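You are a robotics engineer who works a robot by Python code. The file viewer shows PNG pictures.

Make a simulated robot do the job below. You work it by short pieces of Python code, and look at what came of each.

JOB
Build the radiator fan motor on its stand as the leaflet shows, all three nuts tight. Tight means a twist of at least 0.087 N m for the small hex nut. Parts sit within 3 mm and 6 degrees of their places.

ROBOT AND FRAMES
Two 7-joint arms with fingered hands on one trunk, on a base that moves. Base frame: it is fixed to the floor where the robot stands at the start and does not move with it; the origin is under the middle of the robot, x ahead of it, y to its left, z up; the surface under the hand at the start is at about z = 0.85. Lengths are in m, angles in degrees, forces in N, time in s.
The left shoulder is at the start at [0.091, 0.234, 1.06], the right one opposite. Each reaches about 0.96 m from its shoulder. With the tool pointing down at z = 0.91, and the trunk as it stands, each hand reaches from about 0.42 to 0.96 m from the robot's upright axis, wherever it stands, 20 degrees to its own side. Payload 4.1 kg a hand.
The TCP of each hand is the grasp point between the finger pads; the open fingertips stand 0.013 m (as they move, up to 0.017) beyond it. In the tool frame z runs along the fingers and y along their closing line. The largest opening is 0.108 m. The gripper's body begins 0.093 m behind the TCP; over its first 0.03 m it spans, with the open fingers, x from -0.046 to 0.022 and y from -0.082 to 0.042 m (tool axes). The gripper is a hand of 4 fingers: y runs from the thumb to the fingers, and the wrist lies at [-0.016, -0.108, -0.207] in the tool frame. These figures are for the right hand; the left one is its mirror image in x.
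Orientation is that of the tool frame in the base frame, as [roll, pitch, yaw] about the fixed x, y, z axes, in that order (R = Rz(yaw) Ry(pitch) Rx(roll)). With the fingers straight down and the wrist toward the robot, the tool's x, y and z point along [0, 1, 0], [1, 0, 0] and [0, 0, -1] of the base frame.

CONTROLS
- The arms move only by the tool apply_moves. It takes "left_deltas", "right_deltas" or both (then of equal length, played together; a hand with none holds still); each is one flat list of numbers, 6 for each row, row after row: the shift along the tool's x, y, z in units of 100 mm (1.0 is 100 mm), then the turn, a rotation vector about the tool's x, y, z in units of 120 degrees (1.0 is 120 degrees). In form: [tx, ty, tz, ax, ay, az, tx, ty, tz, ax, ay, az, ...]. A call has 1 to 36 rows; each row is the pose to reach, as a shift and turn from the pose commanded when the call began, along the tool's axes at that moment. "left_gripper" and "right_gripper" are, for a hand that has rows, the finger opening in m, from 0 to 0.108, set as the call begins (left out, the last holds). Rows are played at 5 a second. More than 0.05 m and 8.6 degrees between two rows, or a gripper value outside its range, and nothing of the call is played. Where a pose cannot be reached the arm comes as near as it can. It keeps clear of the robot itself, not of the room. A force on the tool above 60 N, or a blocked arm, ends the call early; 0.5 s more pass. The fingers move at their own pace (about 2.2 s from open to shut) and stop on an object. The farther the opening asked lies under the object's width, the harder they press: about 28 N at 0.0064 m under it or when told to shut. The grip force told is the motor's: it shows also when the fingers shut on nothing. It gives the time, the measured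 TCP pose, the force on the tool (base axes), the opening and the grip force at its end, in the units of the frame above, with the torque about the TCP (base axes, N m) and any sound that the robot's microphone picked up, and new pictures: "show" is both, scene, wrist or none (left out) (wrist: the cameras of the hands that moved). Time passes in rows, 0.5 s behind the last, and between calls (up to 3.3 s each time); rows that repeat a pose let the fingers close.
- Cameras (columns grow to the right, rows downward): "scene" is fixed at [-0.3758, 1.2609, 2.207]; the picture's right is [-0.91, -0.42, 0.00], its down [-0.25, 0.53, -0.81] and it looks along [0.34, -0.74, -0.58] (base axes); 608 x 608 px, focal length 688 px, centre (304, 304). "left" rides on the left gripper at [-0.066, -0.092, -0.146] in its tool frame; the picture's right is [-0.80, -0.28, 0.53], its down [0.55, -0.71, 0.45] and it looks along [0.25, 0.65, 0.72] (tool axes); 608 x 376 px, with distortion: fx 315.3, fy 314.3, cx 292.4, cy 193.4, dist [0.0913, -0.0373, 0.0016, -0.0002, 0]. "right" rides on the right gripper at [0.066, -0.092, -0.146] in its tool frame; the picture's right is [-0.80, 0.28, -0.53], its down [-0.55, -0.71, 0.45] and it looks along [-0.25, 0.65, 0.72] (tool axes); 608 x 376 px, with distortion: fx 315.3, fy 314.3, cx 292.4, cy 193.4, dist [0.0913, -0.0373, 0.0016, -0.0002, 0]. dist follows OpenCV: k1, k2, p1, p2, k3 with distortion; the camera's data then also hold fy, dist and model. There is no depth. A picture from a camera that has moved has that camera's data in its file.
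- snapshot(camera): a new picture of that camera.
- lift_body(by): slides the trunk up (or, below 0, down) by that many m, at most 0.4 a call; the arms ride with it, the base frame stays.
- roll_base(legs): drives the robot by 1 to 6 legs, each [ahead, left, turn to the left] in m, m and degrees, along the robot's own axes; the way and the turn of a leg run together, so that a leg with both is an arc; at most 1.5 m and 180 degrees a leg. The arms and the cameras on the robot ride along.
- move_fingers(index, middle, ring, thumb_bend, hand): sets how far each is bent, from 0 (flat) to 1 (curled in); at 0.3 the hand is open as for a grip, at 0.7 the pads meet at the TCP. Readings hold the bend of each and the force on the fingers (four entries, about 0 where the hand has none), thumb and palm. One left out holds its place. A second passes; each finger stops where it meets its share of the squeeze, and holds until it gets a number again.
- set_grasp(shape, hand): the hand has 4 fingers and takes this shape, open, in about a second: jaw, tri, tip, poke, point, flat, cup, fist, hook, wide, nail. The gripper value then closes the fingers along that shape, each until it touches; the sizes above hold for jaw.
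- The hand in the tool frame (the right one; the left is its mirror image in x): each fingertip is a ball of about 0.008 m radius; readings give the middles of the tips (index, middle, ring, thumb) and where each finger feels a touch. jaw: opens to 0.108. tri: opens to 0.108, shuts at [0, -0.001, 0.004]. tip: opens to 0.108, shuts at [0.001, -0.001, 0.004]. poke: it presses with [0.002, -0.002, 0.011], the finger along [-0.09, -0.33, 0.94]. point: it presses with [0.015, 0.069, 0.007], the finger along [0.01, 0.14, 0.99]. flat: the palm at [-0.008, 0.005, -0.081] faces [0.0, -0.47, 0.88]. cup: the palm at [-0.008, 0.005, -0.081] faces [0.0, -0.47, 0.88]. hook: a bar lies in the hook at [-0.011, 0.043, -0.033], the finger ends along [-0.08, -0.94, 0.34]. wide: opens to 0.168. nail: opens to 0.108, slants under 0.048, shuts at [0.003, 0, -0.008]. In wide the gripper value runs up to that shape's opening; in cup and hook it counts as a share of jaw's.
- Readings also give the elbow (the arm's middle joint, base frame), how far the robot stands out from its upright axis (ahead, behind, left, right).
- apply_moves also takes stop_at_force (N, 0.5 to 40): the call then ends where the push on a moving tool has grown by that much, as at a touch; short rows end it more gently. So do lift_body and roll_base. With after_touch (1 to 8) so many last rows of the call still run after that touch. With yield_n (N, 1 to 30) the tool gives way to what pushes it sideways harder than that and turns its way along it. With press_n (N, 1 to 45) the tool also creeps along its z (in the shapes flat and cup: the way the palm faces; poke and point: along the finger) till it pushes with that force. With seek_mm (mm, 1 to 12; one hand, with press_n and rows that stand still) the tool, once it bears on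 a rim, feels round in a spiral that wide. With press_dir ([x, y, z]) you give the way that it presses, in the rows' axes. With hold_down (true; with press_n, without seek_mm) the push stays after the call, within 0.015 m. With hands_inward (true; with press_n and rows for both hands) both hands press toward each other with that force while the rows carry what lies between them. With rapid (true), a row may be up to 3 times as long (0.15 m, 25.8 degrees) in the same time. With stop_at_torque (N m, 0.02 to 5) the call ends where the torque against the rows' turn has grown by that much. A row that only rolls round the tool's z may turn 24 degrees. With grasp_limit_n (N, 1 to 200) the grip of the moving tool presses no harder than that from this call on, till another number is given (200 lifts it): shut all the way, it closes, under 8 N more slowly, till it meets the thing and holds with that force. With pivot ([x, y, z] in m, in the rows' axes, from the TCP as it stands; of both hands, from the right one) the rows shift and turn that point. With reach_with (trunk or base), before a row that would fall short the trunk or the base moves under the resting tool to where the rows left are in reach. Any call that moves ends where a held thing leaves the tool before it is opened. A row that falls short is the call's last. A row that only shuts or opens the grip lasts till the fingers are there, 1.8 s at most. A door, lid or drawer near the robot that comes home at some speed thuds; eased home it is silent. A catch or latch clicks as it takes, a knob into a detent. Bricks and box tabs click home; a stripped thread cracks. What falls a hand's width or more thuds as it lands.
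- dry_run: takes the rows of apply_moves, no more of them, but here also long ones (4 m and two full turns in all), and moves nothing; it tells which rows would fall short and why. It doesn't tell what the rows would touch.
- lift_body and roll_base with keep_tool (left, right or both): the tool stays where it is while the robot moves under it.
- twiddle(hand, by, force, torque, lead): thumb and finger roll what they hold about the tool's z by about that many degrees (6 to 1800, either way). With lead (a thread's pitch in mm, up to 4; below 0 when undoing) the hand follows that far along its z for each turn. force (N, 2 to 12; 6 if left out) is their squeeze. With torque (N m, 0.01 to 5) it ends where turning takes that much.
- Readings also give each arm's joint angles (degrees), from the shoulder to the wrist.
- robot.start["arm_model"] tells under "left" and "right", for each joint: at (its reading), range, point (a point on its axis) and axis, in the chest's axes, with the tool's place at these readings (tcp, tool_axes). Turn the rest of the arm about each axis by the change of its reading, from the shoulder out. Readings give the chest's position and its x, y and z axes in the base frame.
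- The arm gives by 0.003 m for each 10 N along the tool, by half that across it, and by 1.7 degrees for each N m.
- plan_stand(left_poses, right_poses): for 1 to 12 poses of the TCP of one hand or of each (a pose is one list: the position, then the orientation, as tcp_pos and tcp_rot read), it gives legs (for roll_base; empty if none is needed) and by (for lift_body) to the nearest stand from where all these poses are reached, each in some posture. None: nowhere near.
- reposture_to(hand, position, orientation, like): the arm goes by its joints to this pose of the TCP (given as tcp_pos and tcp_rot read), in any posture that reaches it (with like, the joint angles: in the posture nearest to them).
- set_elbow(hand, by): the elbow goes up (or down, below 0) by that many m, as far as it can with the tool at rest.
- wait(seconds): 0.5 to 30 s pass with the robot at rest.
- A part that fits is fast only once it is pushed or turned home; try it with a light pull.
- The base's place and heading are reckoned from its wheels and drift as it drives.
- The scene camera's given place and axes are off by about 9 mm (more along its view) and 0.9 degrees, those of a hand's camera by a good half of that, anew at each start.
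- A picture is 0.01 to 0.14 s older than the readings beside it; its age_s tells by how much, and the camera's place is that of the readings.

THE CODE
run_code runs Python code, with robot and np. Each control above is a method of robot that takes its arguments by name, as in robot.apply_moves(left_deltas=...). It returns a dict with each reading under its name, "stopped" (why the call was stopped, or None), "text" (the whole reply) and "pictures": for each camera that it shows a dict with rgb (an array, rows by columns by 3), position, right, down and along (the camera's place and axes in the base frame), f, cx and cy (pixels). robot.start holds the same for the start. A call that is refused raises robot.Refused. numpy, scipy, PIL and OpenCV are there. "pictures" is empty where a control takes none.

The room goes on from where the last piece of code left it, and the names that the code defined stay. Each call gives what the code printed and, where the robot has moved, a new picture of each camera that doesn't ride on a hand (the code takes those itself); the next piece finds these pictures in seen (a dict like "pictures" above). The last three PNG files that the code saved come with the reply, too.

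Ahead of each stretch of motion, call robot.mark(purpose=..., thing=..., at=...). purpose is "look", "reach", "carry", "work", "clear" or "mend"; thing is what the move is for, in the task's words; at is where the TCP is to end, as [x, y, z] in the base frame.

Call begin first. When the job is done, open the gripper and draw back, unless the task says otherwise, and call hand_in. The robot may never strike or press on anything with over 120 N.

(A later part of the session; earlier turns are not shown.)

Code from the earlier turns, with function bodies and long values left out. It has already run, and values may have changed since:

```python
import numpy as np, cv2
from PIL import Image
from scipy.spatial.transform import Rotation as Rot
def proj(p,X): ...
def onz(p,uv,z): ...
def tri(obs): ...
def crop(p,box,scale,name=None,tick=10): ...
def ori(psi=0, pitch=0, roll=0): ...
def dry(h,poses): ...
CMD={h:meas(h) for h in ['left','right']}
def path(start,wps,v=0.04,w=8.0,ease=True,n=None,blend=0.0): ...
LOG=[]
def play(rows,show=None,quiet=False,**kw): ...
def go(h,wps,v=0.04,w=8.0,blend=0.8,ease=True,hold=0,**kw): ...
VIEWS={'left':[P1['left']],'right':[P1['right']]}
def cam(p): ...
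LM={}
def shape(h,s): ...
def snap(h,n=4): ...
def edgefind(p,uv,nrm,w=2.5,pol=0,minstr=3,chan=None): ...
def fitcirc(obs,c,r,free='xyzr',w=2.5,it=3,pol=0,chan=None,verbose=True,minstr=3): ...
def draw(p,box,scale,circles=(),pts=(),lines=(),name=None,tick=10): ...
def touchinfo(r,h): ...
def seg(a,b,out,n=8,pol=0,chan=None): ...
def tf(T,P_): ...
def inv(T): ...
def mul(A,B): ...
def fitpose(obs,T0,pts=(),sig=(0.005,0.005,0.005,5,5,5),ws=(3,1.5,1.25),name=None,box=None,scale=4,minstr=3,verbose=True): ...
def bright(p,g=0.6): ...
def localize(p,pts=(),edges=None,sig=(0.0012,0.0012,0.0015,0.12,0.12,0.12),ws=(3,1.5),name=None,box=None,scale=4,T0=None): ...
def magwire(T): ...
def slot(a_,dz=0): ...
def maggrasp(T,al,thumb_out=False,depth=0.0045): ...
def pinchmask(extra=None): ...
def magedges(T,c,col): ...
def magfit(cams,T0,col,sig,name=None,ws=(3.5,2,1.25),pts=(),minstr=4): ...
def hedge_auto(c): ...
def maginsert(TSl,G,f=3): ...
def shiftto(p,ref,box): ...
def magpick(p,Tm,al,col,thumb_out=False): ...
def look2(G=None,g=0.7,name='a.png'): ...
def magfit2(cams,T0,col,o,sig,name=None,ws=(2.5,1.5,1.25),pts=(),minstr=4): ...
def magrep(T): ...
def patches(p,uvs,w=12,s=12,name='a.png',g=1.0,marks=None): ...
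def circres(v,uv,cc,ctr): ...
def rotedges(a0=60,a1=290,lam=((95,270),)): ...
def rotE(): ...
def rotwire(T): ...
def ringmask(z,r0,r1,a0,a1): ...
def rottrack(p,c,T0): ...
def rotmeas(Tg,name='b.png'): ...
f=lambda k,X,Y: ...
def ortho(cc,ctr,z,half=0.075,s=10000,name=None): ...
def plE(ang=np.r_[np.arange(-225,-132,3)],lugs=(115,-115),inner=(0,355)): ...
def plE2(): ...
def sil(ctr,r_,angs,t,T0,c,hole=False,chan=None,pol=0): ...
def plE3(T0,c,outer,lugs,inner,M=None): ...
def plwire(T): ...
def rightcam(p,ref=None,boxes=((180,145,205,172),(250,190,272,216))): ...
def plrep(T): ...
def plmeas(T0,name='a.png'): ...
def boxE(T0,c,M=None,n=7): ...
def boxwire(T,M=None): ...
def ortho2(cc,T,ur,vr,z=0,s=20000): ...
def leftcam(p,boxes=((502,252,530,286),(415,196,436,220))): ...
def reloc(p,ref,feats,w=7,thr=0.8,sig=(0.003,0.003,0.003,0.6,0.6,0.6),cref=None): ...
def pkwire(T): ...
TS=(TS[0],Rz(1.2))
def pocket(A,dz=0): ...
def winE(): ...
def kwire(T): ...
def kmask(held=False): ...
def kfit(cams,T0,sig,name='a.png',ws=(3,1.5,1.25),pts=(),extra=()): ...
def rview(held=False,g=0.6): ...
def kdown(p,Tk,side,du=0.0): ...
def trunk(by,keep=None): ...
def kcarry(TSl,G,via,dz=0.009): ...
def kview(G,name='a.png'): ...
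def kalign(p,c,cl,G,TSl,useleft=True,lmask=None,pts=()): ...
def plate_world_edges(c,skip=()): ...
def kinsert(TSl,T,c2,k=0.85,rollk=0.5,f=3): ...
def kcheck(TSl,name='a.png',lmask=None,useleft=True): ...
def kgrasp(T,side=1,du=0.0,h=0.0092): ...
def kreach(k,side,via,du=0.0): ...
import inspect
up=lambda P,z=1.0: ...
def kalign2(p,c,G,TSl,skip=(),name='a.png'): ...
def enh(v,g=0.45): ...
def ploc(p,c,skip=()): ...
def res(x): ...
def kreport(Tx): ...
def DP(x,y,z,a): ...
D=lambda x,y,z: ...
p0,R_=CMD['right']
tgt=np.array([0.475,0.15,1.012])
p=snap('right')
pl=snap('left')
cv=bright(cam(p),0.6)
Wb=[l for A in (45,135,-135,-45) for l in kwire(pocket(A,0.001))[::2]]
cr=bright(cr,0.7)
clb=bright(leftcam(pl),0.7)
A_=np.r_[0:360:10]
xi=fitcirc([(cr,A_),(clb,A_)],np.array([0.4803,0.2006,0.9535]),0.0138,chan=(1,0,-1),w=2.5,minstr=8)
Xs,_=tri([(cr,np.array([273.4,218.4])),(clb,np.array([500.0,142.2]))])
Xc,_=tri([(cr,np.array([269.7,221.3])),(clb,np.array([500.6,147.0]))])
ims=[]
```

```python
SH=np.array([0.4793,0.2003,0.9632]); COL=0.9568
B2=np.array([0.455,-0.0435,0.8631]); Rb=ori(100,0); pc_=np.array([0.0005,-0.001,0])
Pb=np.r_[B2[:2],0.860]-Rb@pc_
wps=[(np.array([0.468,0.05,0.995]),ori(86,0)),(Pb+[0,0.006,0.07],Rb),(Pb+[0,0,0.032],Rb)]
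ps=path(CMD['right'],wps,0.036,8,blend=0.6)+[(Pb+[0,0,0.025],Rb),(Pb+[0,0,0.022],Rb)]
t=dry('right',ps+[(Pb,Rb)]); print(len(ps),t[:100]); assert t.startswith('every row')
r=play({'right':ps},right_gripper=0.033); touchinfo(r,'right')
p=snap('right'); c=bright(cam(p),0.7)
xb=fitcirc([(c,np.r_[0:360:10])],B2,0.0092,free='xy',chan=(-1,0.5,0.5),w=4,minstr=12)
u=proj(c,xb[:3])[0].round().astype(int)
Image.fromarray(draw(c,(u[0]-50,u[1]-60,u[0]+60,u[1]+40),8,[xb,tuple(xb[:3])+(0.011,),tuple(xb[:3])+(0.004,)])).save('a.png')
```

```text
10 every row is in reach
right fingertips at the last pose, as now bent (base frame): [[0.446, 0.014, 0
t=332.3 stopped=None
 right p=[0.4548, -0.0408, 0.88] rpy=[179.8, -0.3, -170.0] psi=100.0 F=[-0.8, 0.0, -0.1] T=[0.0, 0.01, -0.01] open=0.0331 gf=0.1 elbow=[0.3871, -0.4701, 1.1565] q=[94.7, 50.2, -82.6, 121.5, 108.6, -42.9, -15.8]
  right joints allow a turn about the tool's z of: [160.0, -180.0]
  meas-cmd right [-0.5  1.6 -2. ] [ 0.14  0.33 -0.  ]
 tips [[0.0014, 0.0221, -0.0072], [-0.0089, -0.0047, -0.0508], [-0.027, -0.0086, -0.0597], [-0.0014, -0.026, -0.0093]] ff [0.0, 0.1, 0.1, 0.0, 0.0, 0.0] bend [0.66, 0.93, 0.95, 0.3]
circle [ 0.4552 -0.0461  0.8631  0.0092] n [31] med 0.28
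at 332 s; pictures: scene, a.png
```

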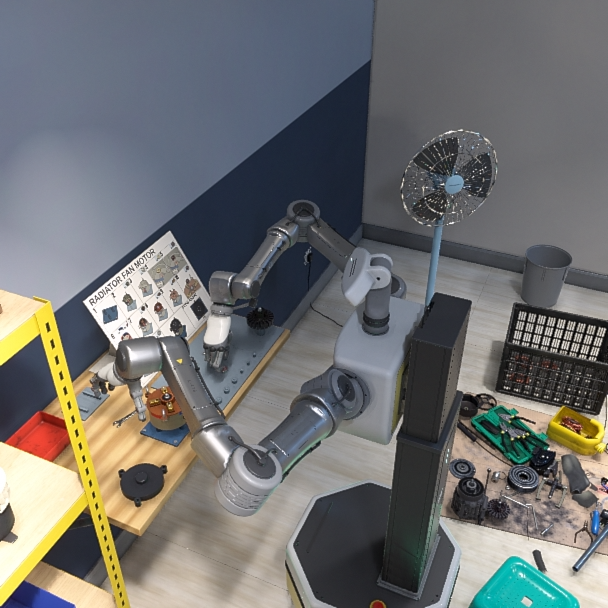

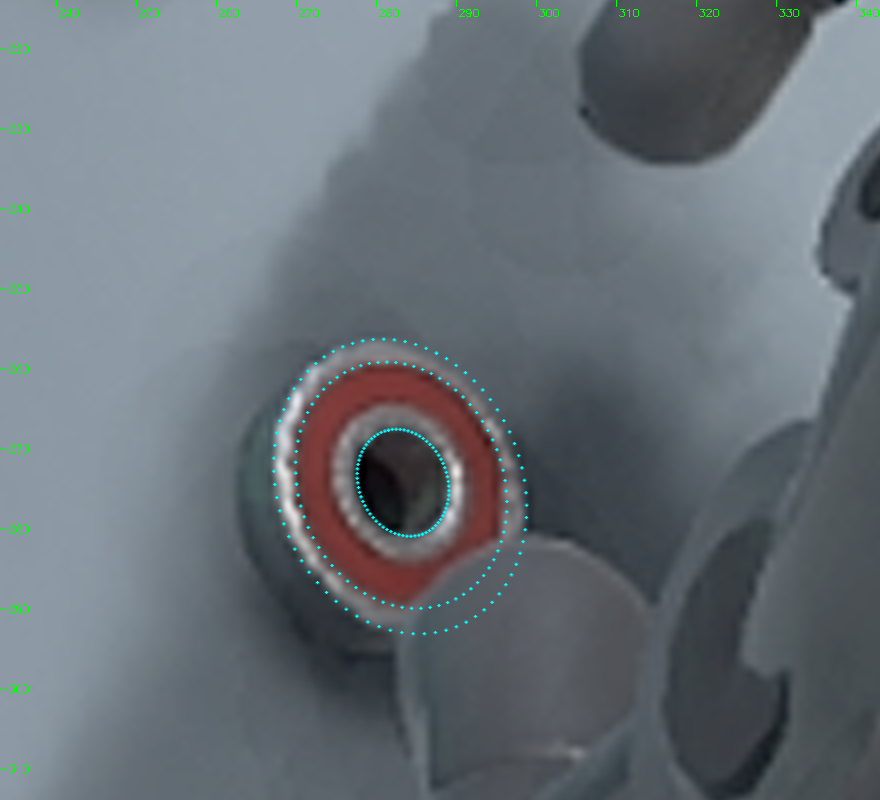

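```python
pc_=np.array([0.0,-0.0015,0]); e=c['T'][0]-CMD['right'][0]; print((e*1000).round(1))
Pb=np.r_[xb[:2],0.8605]-Rb@pc_-0.5*np.r_[e[:2],0]
r=go('right',[(Pb+[0,0,0.011],Rb),(Pb,Rb)],v=0.008,stop_at_force=4); touchinfo(r,'right')
p=snap('right'); c=bright(cam(p),0.7)
xb=fitcirc([(c,np.r_[-60:240:10])],xb[:3],0.0092,free='xy',chan=(-1,0.5,0.5),w=4,minstr=12)
bt=tf(inv(c['T']),xb[:3])[0]; print('bearing in tool',(bt*1000).round(1))
u=proj(c,xb[:3])[0].round().astype(int)
Image.fromarray(draw(c,(u[0]-50,u[1]-50,u[0]+60,u[1]+50),8,[xb,tuple(xb[:3])+(0.011,),tuple(xb[:3])+(0.004,)])).save('a.png')
```

```text
[-0.   1.1 -1. ]
t=333.7 stopped=None
 right p=[0.4558, -0.045, 0.8601] rpy=[179.8, -0.3, -170.0] psi=100.0 F=[0.1, -0.1, 0.1] T=[0.01, -0.01, -0.01] open=0.0324 gf=0.0 elbow=[0.3909, -0.4725, 1.1443] q=[92.8, 49.9, -84.1, 122.0, 105.7, -41.4, -15.5]
  right joints allow a turn about the tool's z of: [150.0, -180.0]
  meas-cmd right [ 0.8  0.1 -0.4] [ 0.14  0.33 -0.  ]
 tips [[0.0012, 0.0239, -0.0064], [-0.0089, -0.0047, -0.0508], [-0.027, -0.0086, -0.0597], [-0.0016, -0.0255, -0.0091]] ff [0.0, 0.0, 0.1, 0.1, 0.0, 0.1] bend [0.65, 0.93, 0.95, 0.29]
circle [ 0.4563 -0.0466  0.8631  0.0092] n [30] med 0.32
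bearing in tool [-0.1 -1.7 -2.9]
at 334 s; pictures: scene, a.png
```

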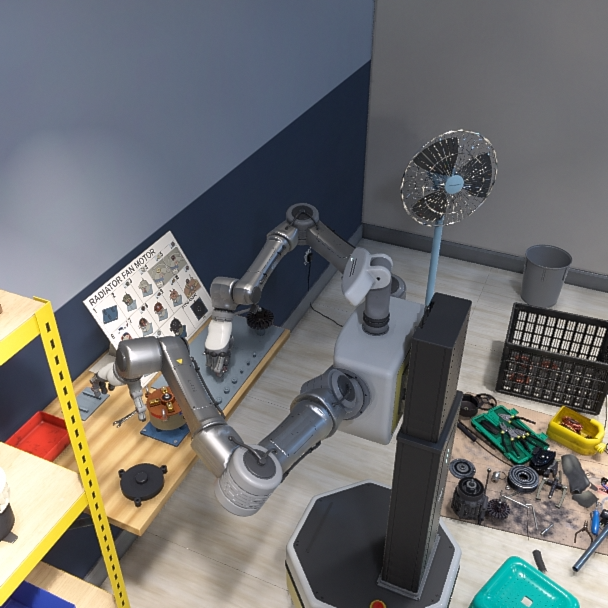

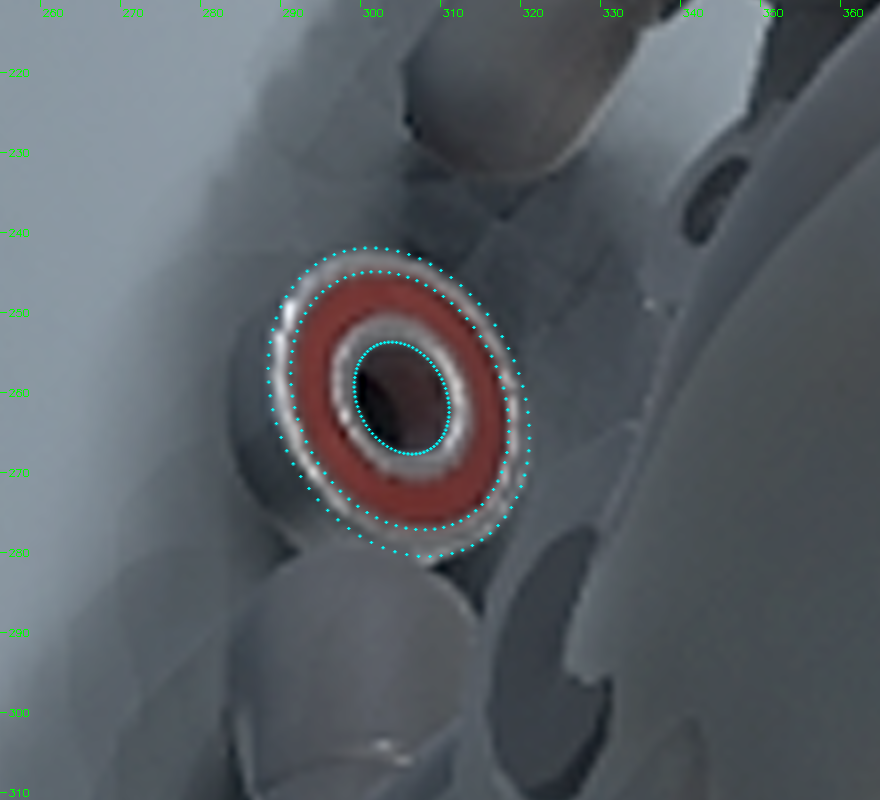

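```python
p0,R_=CMD['right']; p1=p0+R_@np.array([-0.0007,-0.0005,0])
r=play({'right':[(p1,R_)]*5},press_n=3); touchinfo(r,'right')
r=play({'right':[CMD['right']]*7},press_n=3,right_gripper=0.0,grasp_limit_n=6); touchinfo(r,'right')
p=snap('right'); c=bright(cam(p),0.7)
xb=fitcirc([(c,np.r_[-60:240:10])],xb[:3],0.0092,free='xy',chan=(-1,0.5,0.5),w=4,minstr=12)
bt=tf(inv(c['T']),xb[:3])[0]; print('bearing in tool',(bt*1000).round(1))
u=proj(c,xb[:3])[0].round().astype(int)
Image.fromarray(draw(c,(u[0]-50,u[1]-50,u[0]+60,u[1]+50),8,[xb,tuple(xb[:3])+(0.011,),tuple(xb[:3])+(0.004,)])).save('a.png')
```

```text
CMD reset to measured
t=335.1 stopped=None
 right p=[0.4575, -0.0457, 0.8566] rpy=[179.7, -0.2, -169.9] psi=100.1 F=[-1.0, -1.0, 4.0] T=[0.06, 0.01, 0.01] open=0.0333 gf=0.0 elbow=[0.3938, -0.4719, 1.1415] q=[92.4, 49.8, -84.1, 121.7, 105.5, -41.3, -15.9]
  left_mean force: [0.06, 0.13, -0.04]
  right_mean force: [-0.01, 0.1, 1.62]
  right_touch: [[0.0048, 0.0214, 0.0011], None, None, [0.0044, -0.0208, 0.0014]]
  right joints allow a turn about the tool's z of: [150.0, -180.0]
  meas-cmd right [0. 0. 0.] [0. 0. 0.]
 tips [[0.0007, 0.0242, -0.0083], [-0.0089, -0.0047, -0.0508], [-0.027, -0.0086, -0.0597], [-0.0016, -0.0255, -0.0091]] ff [2.2, 0.1, 0.1, 0.0, 0.3, 0.0] bend [0.66, 0.93, 0.95, 0.29]
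  CMD reset to measured
t=337.0 stopped=None
 right p=[0.4577, -0.0455, 0.8565] rpy=[179.7, -0.2, -169.9] psi=100.1 F=[1.6, 1.0, 3.4] T=[0.03, 0.01, -0.05] open=0.0182 gf=4.5 elbow=[0.3938, -0.4719, 1.1415] q=[92.4, 49.7, -84.1, 121.7, 105.4, -41.4, -15.8]
  left_mean force: [0.11, -0.12, -0.02]
  right_mean force: [-0.19, 0.85, 3.22]
  right_touch: [[0.0027, 0.0116, -0.0042], None, None, [0.0001, -0.01, -0.0065]]
  right joints allow a turn about the tool's z of: [150.0, -180.0]
  meas-cmd right [0. 0. 0.] [0. 0. 0.]
 tips [[0.0017, 0.0175, -0.0076], [-0.0098, -0.004, -0.0593], [-0.0265, -0.0067, -0.0674], [0.0011, -0.0159, -0.0089]] ff [5.2, 0.0, 0.1, 0.0, 3.8, 0.1] bend [0.71, 0.98, 1.0, 0.3]
circle [ 0.4549 -0.0457  0.8631  0.0092] n [26] med 0.33
bearing in tool [ 2.1 -0.1 -7. ]
at 337 s; pictures: scene, a.png
```

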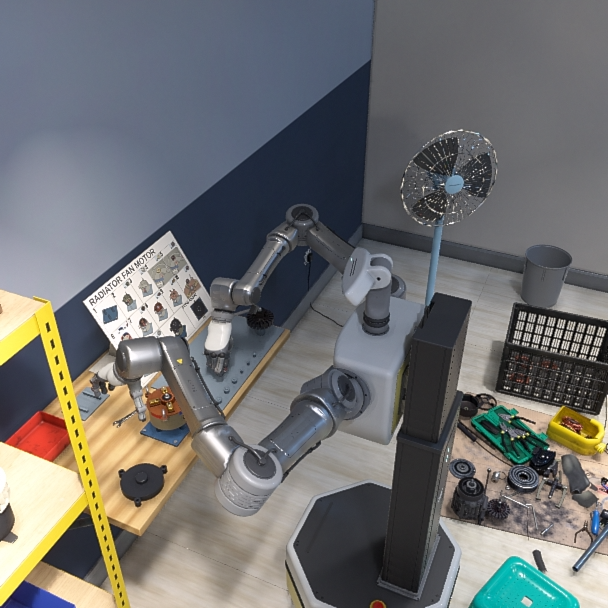

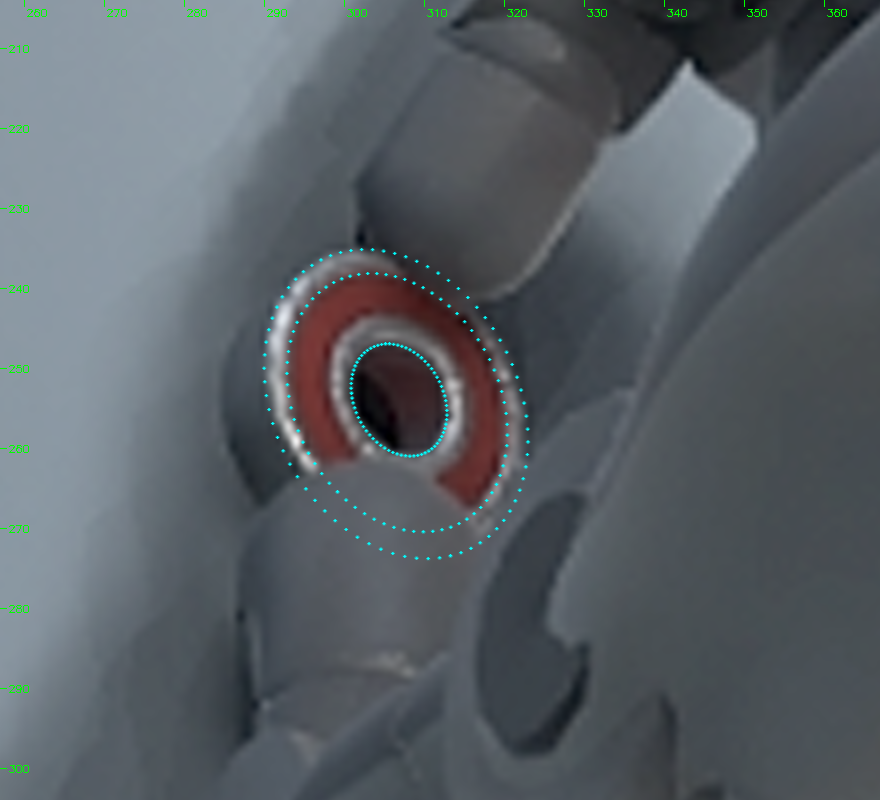

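```python
robot.mark(purpose='carry',thing='second bearing',at=[SH[0],SH[1],COL+0.001])
p0,R_=CMD['right']
r=play({'right':[(p0+[0,0,z],R_) for z in (0.002,0.006,0.012,0.019)]}); touchinfo(r,'right')
def brgtool(p,b0=(0.002,0,-0.007),name='a.png',angs=np.r_[-60:240:8]):
    """bearing pose in the tool frame: centre of top face and normal"""
    c=bright(cam(p),0.6); T0=mul(c['T'],(np.array(b0,float),np.diag([1.,-1,-1])))
    def ring(r,pol):
        a=np.radians(np.r_[0:360:8]); U=np.c_[np.cos(a),np.sin(a),0*a]
        return dict(P=U*r,T=np.c_[-U[:,1],U[:,0],0*a]*0.0005,O=U*0.0005,pol=pol,chan=(-1,0.5,0.5))
    m=np.full((376,608),255,np.uint8); cv2.fillPoly(m,[np.array([(284,290),(288,266),(296,259),(305,258),(316,264),(322,268),(328,252),(400,200),(400,376),(284,376)])],0); cv2.fillPoly(m,[np.array([(298,225),(303,238),(312,245),(322,245),(340,220),(320,200)])],0)
    c['emask']=m
    T=fitpose([(c,[ring(0.0092,0),ring(0.0058,0)])],T0,sig=(0.002,0.0007,0.001,6,6,0.01),ws=(3,1.5,1.25),minstr=12)
    Gb=mul(inv(c['T']),T); print('bearing in tool',(Gb[0]*1000).round(1),'normal',np.degrees(Gb[1][:2,2]).round(1))
    u=proj(c,T[0])[0].round().astype(int); a=np.radians(np.r_[0:361:10]); U=np.c_[np.cos(a),np.sin(a),0*a]
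    Image.fromarray(draw(c,(u[0]-40,u[1]-40,u[0]+45,u[1]+40),10,lines=[tf(T,U*0.0092),tf(T,U*0.011),tf(T,U*0.004),tf(T,U*0.011-[0,0,0.007])])).save(name)
    return Gb
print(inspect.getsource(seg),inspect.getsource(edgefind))
p=snap('right'); Gb=brgtool(p)
```

```text
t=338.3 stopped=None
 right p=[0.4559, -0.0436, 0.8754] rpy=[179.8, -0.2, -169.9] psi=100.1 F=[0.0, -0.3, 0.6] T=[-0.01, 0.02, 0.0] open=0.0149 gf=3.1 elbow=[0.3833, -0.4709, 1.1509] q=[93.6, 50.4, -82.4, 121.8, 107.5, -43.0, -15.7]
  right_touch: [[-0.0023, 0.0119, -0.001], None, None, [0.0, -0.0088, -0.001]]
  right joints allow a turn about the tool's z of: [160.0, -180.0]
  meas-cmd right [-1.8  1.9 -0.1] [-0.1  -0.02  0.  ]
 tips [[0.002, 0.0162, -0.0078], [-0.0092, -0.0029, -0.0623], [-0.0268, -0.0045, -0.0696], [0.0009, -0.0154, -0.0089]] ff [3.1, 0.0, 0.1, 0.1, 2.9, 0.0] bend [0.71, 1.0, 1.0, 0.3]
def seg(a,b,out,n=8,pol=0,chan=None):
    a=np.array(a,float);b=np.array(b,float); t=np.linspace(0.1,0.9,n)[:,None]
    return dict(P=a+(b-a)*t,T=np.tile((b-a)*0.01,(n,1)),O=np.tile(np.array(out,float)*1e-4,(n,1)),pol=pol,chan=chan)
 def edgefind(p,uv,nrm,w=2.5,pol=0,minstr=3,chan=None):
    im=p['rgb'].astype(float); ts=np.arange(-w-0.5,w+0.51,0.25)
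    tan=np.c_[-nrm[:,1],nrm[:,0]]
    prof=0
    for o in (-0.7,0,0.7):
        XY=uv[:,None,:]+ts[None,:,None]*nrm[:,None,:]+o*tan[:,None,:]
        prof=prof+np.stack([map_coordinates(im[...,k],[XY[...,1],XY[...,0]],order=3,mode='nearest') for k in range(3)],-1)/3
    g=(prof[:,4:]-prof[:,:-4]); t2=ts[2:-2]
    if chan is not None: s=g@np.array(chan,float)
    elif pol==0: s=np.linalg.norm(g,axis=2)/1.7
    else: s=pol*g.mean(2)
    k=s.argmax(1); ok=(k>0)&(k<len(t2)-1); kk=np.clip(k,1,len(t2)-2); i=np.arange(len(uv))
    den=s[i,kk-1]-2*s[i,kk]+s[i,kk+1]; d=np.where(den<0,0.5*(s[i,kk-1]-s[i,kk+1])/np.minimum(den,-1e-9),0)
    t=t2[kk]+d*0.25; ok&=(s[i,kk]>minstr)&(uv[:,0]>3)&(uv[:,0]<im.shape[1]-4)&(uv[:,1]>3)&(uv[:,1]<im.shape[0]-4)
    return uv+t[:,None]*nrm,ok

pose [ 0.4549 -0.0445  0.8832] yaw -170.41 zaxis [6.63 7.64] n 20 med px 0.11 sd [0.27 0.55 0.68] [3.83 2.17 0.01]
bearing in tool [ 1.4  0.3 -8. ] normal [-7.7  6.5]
at 338 s; pictures: scene, a.png
```

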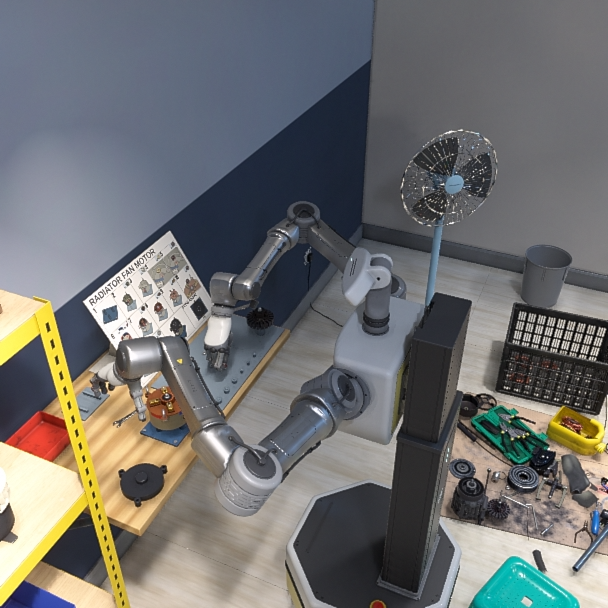

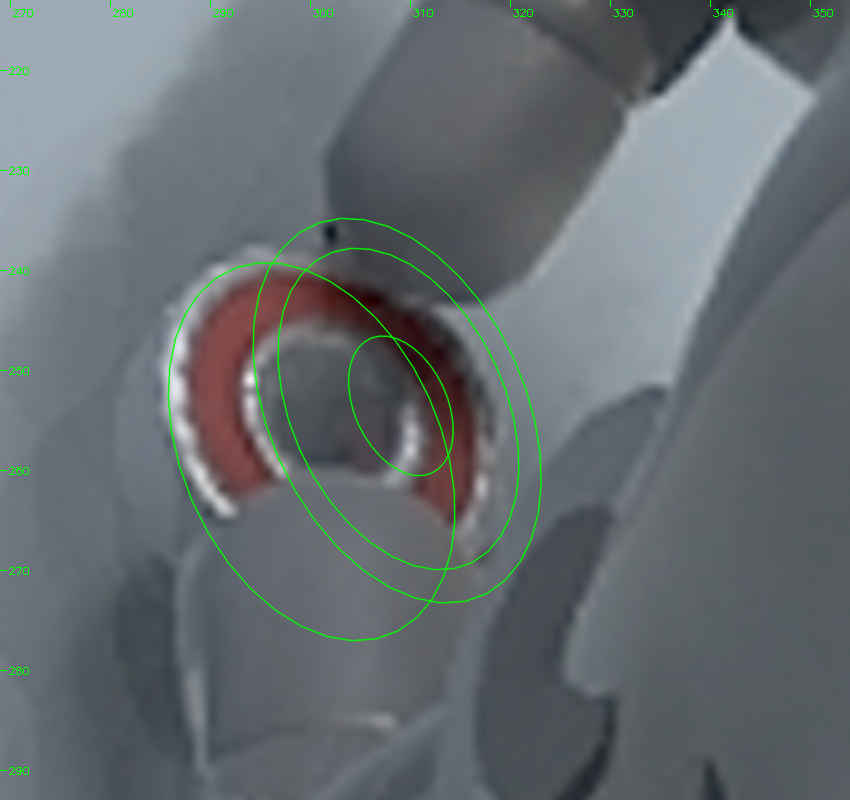

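```python
def ringE(r,sgn,a=np.r_[0:360:8]):
    a=np.radians(a); U=np.c_[np.cos(a),np.sin(a),0*a]
    return dict(P=U*r,T=np.c_[-U[:,1],U[:,0],0*a]*0.0005,O=U*0.0005,pol=0,chan=tuple(sgn*np.array((-1,0.5,0.5))))
def bmask():
    m=np.full((376,608),255,np.uint8); cv2.fillPoly(m,[np.array([(284,290),(288,266),(296,259),(305,258),(316,264),(322,268),(328,252),(400,200),(400,376),(284,376)])],0); cv2.fillPoly(m,[np.array([(298,225),(301,238),(312,245),(322,245),(340,220),(320,200)])],0); return m
def bwire(T):
    a=np.radians(np.r_[0:361:10]); U=np.c_[np.cos(a),np.sin(a),0*a]
    return [tf(T,U*0.0092),tf(T,U*0.011),tf(T,U*0.004),tf(T,U*0.011-[0,0,0.007])]
def brgtool(p,G0,name='a.png',sig=(0.002,0.0007,0.0015,8,8,0.01),extra=()):
    c=bright(cam(p),0.6); c['emask']=bmask(); obs=[(c,[ringE(0.0092,1),ringE(0.0058,-1)])]+[(q,[ringE(0.0092,1),ringE(0.0058,-1)]) for q in extra]
    T=fitpose(obs,mul(c['T'],G0),sig=sig,ws=(3,2,1.5,1.25),minstr=10)
    Gb=mul(inv(c['T']),T); print('bearing in tool',(Gb[0]*1000).round(1),'normal',np.degrees(Gb[1][:2,2]).round(1))
    ims=[]
    for q,_ in obs:
        u=proj(q,T[0])[0].round().astype(int); ims.append(draw(q,(u[0]-40,u[1]-40,u[0]+45,u[1]+40),10,lines=bwire(T)))
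    Image.fromarray(np.hstack(ims)).save(name); return Gb
c=cam(p); Gf=np.diag([1.,-1,-1])
for zt in (-0.007,-0.005,-0.003):
    X=onz(c,np.array([[302,253.5]]),c['T'][0][2]-zt)[0]; b0=tf(inv(c['T']),X)[0]; print(b0.round(4))
    Gb=brgtool(p,(b0,Gf),sig=(0.002,0.002,0.002,8,8,0.01))
Image.fromarray(np.hstack([crop(bright(v,0.5),(265,215,345,295),10) for v in VIEWS['right'][-2:]])).save('b.png')
```

```text
[ 0.005  -0.0016 -0.007 ]
pose [ 0.453  -0.0454  0.8798] yaw -169.84 zaxis [-6.05  0.96] n 57 med px 0.33 sd [0.42 1.   1.3 ] [1.26 1.61 0.01]
bearing in tool [ 3.4 -0.3 -4.6] normal [6.  2.2]
[ 0.0041 -0.0003 -0.005 ]
pose [ 0.4536 -0.044   0.8779] yaw -169.73 zaxis [-8.49  1.48] n 58 med px 0.32 sd [0.4  0.96 1.25] [1.27 1.66 0.01]
bearing in tool [ 2.5  1.  -2.7] normal [8.3 3.1]
[ 0.0031  0.001  -0.003 ]
pose [ 0.4541 -0.0428  0.8765] yaw -169.49 zaxis [-11.24   2.79] n 61 med px 0.34 sd [0.36 0.87 1.13] [1.2  1.56 0.01]
bearing in tool [ 1.9  2.  -1.3] normal [10.7  4.9]
at 338 s; pictures: a.png, b.png
```

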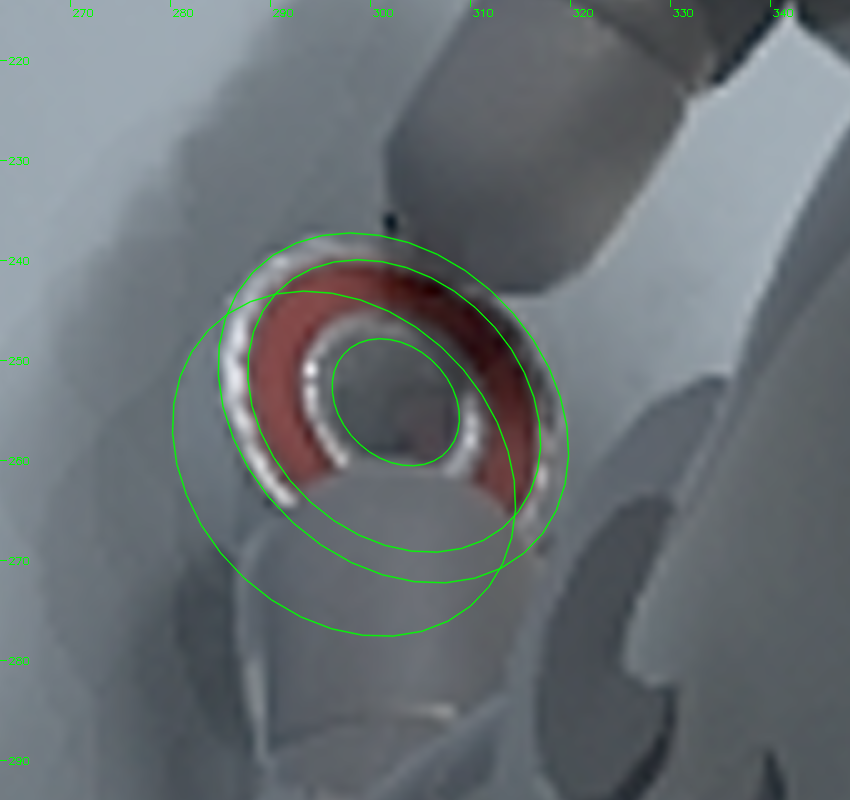

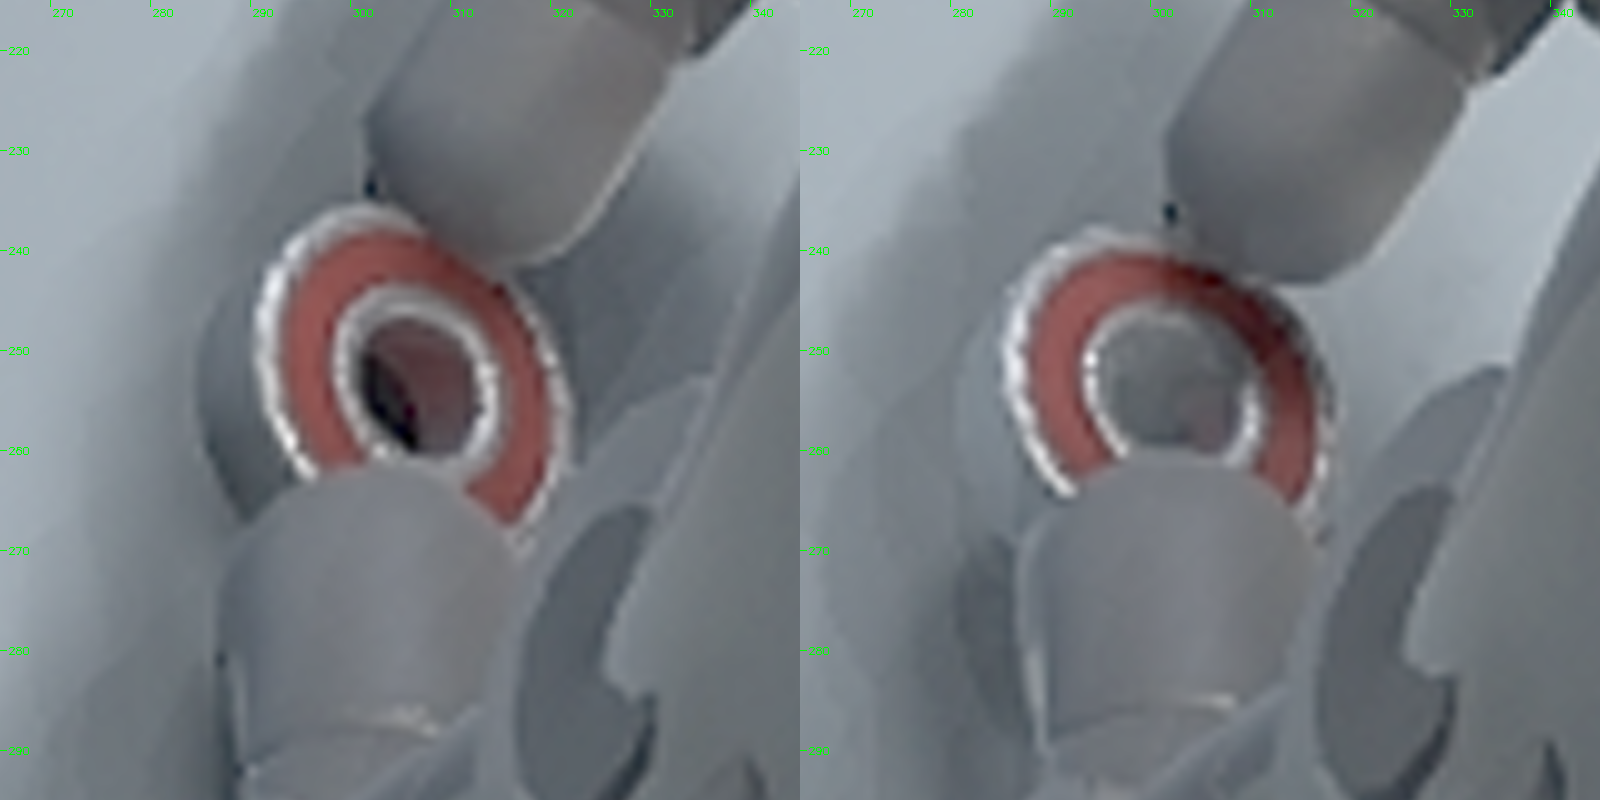

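```python
Gb0=brgtool(p,(np.array([0.0028,0.0008,-0.003]),Gf),sig=(0.002,0.0006,0.002,8,8,0.01))
p0,R_=CMD['right']
r=go('right',[(np.array([0.460,0.02,0.888]),R_)],v=0.02); touchinfo(r,'right')
p=snap('right'); Gb=brgtool(p,Gb0,sig=(0.002,0.0006,0.002,8,8,0.01))
Image.fromarray(np.hstack([crop(bright(v,0.5),(265,215,345,295),10) for v in VIEWS['right'][-2:]])).save('b.png')
```

```text
pose [ 0.4537 -0.0439  0.8778] yaw -169.73 zaxis [-8.6   1.44] n 59 med px 0.31 sd [0.23 0.52 0.68] [1.26 1.44 0.01]
bearing in tool [ 2.4  1.1 -2.6] normal [8.4 3.1]
t=339.8 stopped=None
 right p=[0.4592, 0.0203, 0.8867] rpy=[179.8, -0.2, -169.9] psi=100.1 F=[-0.2, 0.3, 0.4] T=[-0.01, 0.0, -0.01] open=0.0149 gf=3.2 elbow=[0.4074, -0.4148, 1.1568] q=[96.8, 41.6, -82.2, 115.9, 106.3, -42.8, -11.0]
  right_touch: [[-0.0019, 0.0126, -0.001], None, None, [-0.0003, -0.0091, -0.0012]]
  right joints allow a turn about the tool's z of: [160.0, -170.0]
  meas-cmd right [-0.8  0.3 -1.3] [-0.1  -0.02  0.  ]
 tips [[0.002, 0.0162, -0.0078], [-0.0091, -0.0035, -0.0571], [-0.0269, -0.0063, -0.0664], [0.0009, -0.0154, -0.0089]] ff [2.4, 0.0, 0.0, 0.0, 2.5, 0.0] bend [0.71, 0.98, 0.99, 0.3]
pose [0.457  0.0206 0.8891] yaw -169.63 zaxis [-10.79   1.61] n 59 med px 0.24 sd [0.22 0.51 0.66] [1.23 1.42 0.01]
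bearing in tool [ 2.2  1.5 -2. ] normal [10.5  3.6]
at 340 s; pictures: scene, a.png, b.png
```

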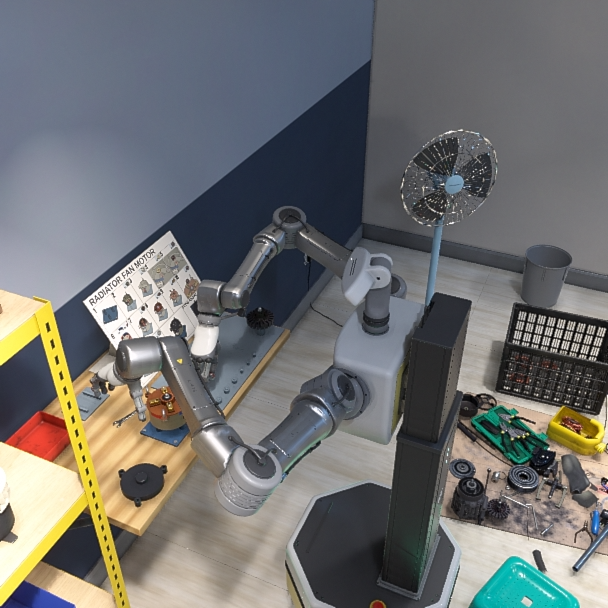

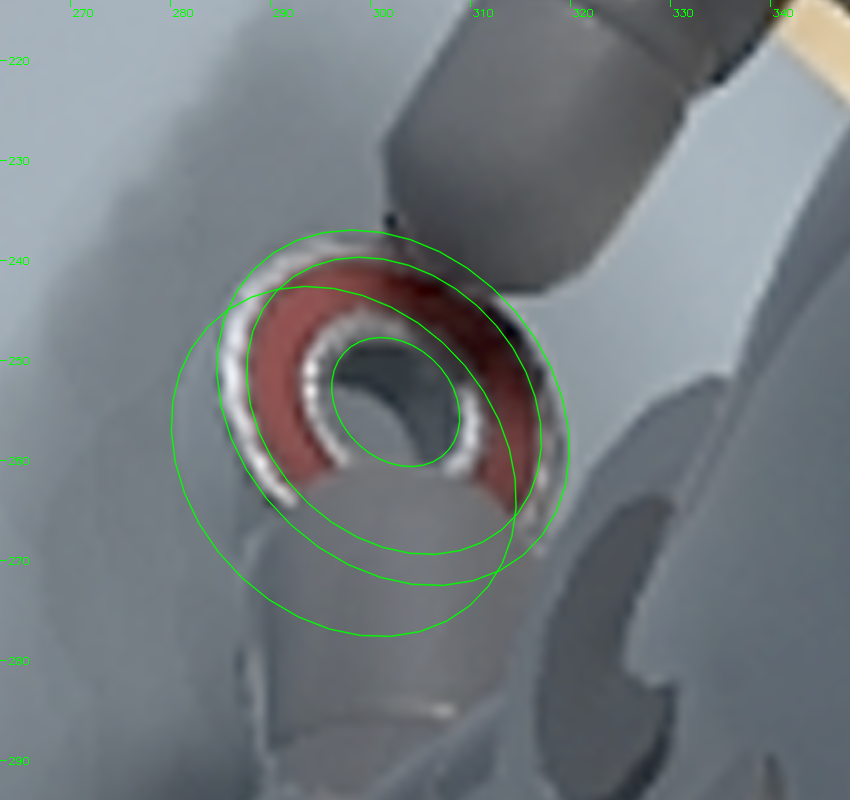

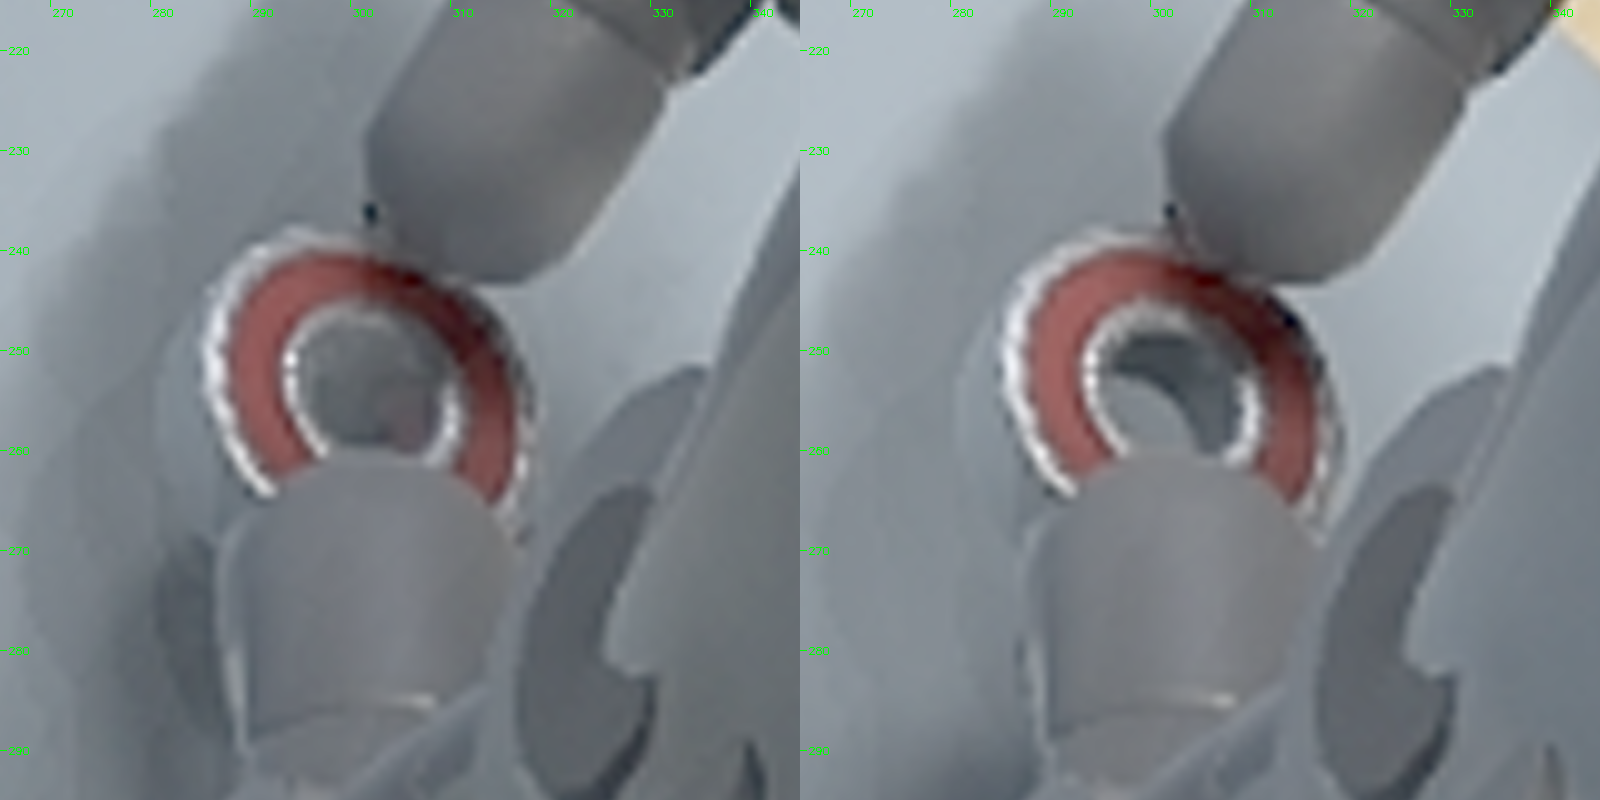

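```python
n_=np.array([np.sin(np.radians(10.0)),np.sin(np.radians(2.5)),0]); n_[2]=-np.sqrt(1-n_@n_)
Gb=(np.array([0.0023,0.0013,-0.0024]),Rot.align_vectors([n_],[[0,0,-1.]])[0].as_matrix()@Gf)
R0_=ori(102,0); Rh=R0_@Gf@Gb[1].T; print((Rh@n_).round(3),Rot.from_matrix(Rh@R0_.T).as_rotvec(degrees=True).round(1))
Ph=np.r_[SH[:2],0.9632+0.0115]-Rh@Gb[0]; R_=CMD['right'][1]
wps=[(np.array([0.463,0.045,0.95]),R_),(np.array([0.47,0.105,1.0]),Rh),(Ph+[0,-0.012,0.022],Rh),(Ph+[0,0,0.007],Rh)]
ps=path(CMD['right'],wps,0.022,4,blend=0.8)+[(Ph+[0,0,0.002],Rh),(Ph,Rh)]
t=dry('right',ps+[(Ph-[0,0,0.012],Rh)]); print(len(ps),t[:100]); assert t.startswith('every row')
r=play({'right':ps}); touchinfo(r,'right')
p=snap('right'); pl=snap('left'); c=bright(cam(p),0.6); cl=bright(leftcam(pl),0.6); Tb=mul(c['T'],Gb)
Image.fromarray(np.hstack([draw(c,(200,170,380,350),5,lines=bwire(Tb)+plwire(TS),pts=[SH]+[LM[k]['X'] for k in ('s0','sL','sR','bFL','bFR')]),draw(cl,(418,70,608,250),5,lines=bwire(Tb),pts=[SH])])).save('a.png')
```

```text
[0. 0. 1.] [ 0.4 10.3 -0. ]
15 every row is in reach
right fingertips at the last pose, as now bent (base frame): [[0.476, 0.216, 0
t=343.2 stopped=None
 right p=[0.4798, 0.2004, 0.9694] rpy=[177.6, -10.0, -167.9] psi=101.7 F=[0.2, -0.4, 0.2] T=[0.0, 0.06, 0.01] open=0.0132 gf=2.6 elbow=[0.4153, -0.2212, 1.1557] q=[104.0, 13.6, -69.7, 74.1, 124.0, -61.0, -21.2]
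  right_touch: [[0.0015, 0.013, 0.0001], None, None, [0.0012, -0.0107, -0.0019]]
  right joints allow a turn about the tool's z of: [70.0, -40.0]
  meas-cmd right [-1.5  0.9 -2.5] [-0.13 -0.03 -0.1 ]
 tips [[0.0019, 0.0146, -0.0077], [-0.0091, -0.0035, -0.0571], [-0.0269, -0.0063, -0.0664], [0.0009, -0.0154, -0.0089]] ff [2.3, 0.0, 0.1, 0.0, 2.3, 0.1] bend [0.71, 0.97, 0.99, 0.29]
left shift [0.17 0.25] [0.97, 0.93]
at 343 s; pictures: scene, a.png
```

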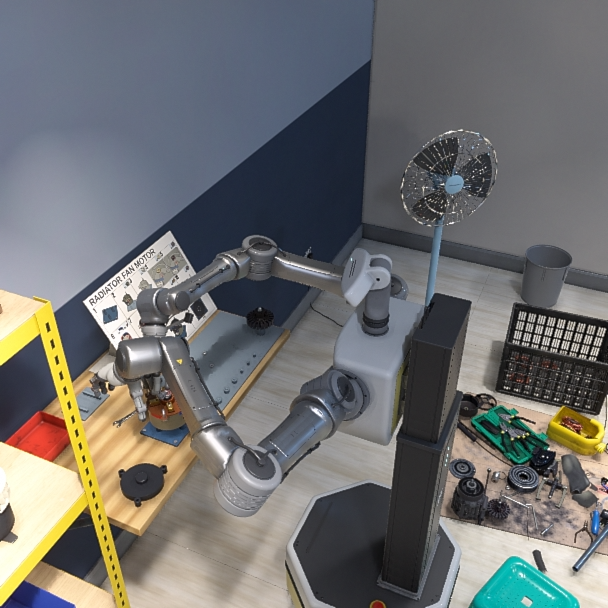

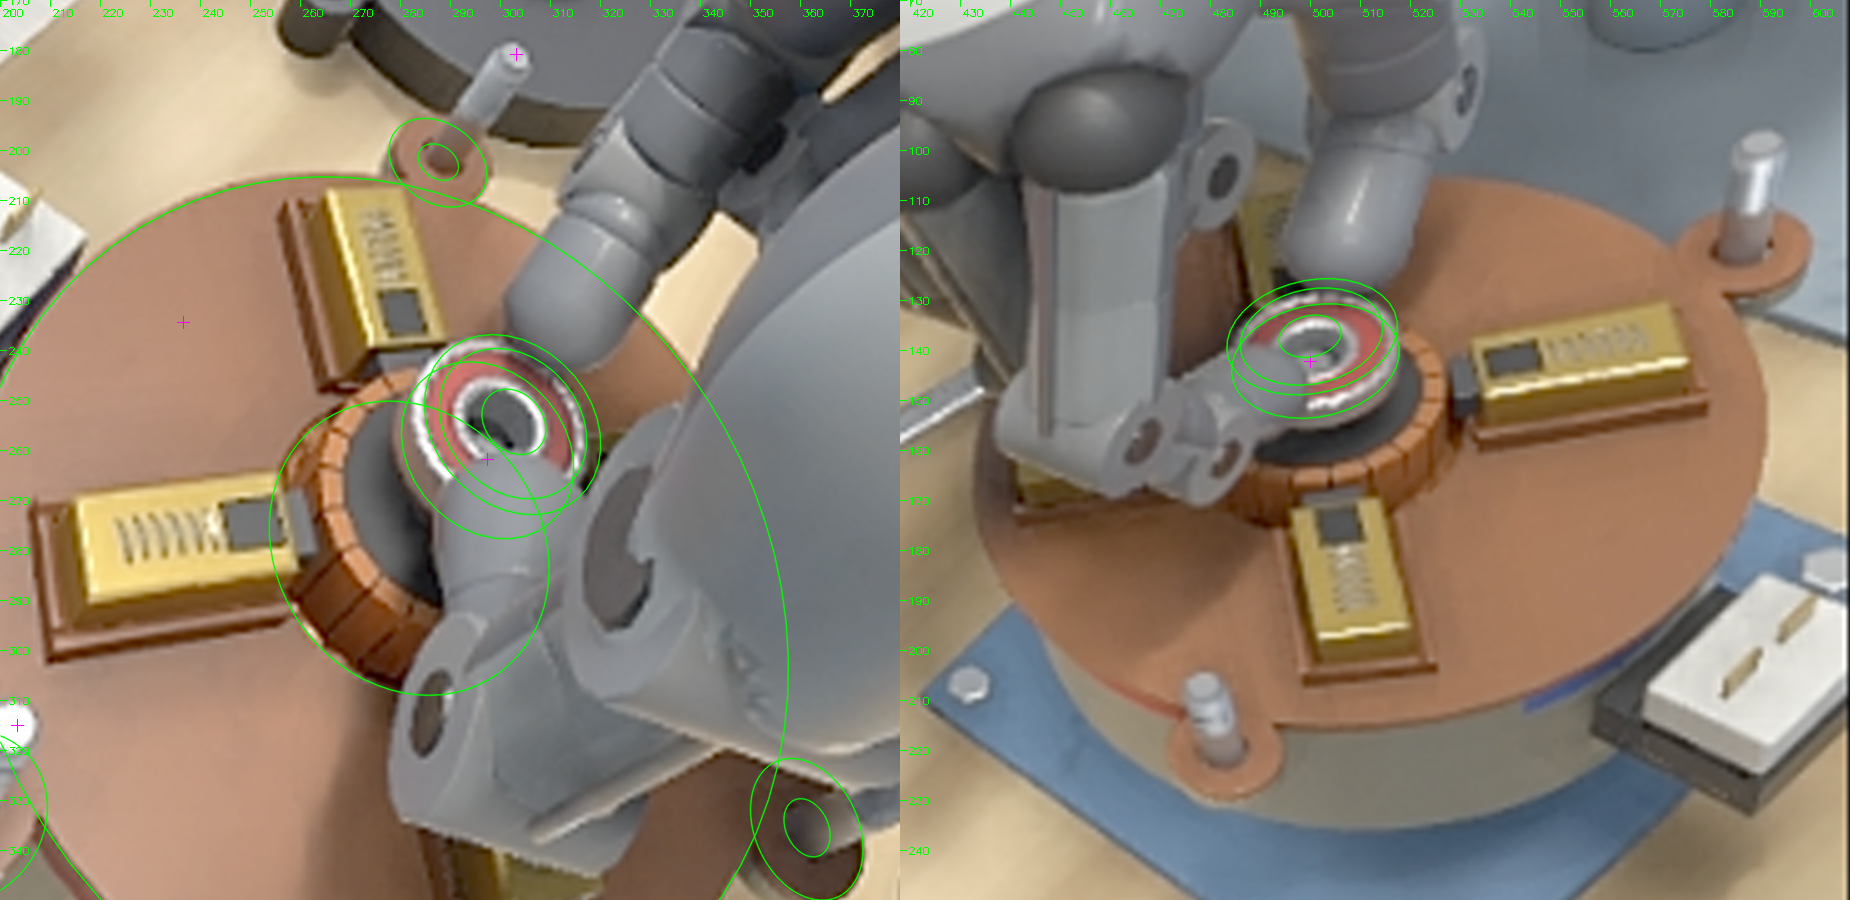

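```python
def comloc(p,angs=None,pts=()):
    """localize right view on plate edges + commutator inner ring"""
    c=bright(cam(p),0.6); m=bmask().copy(); cv2.circle(m,(299,256),24,0,-1); cv2.fillPoly(m,[np.array([(608,140),(450,98),(390,100),(340,160),(305,205),(298,230),(330,260),(285,270),(275,330),(330,352),(380,352),(540,376),(608,376)])],0); c['emask']=m
    a=np.radians(np.r_[0:360:8]); U=np.c_[np.cos(a),np.sin(a),0*a]; e=dict(P=U*0.0137+xi[:3],T=np.c_[-U[:,1],U[:,0],0*a]*0.0005,O=U*0.0005,pol=0,chan=(1,0,-1))
    u=np.clip(proj(c,e['P']).round().astype(int),0,[607,375]); ok=m[u[:,1],u[:,0]]>0
    for k in 'PTO': e[k]=e[k][ok]
    pb=bright(p,0.6); pb.pop('Tfit',None)
    c2=localize(pb,pts=pts,edges=[e]+plate_world_edges(c)[:1],sig=(0.002,0.002,0.0015,0.15,0.15,0.2),ws=(3,1.5,1.25)); p['Tfit']=pb['Tfit']; return c2
patches(bright(cam(p),0.7),[proj(cam(p),LM[k]['X'])[0] for k in ('sL','sR','bFL','bFR')],name='b.png')
c2=comloc(p,pts=[('sL',(302.7,182.0))])
lm=np.full((376,608),255,np.uint8); cv2.fillPoly(lm,[np.array([(470,136),(491,137),(499,141),(501,150),(497,156),(470,170)])],0); cl['emask']=lm
Gb=brgtool(p,Gb,sig=(0.002,0.002,0.002,8,8,0.01),extra=[cl])
Tb=mul(cam(p)['T'],Gb); bot=tf(Tb,np.array([0,0,-0.007]))[0]; print('bottom - shaft tip',((bot-SH)*1000).round(2))
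```

```text
localize d [ 0.4  1.5 -1.6] [-0.19 -0.08 -0.1 ] res [[0.3, -1.8]]
pose [0.4777 0.2014 0.9696] yaw -168.17 zaxis [-1.5   0.68] n 122 med px 0.24 sd [0.04 0.06 0.07] [0.68 0.74 0.01]
bearing in tool [ 3.4  0.7 -1.5] normal [11.2  3.1]
bottom - shaft tip [-1.38  1.04 -0.63]
at 343 s; pictures: b.png, a.png
```

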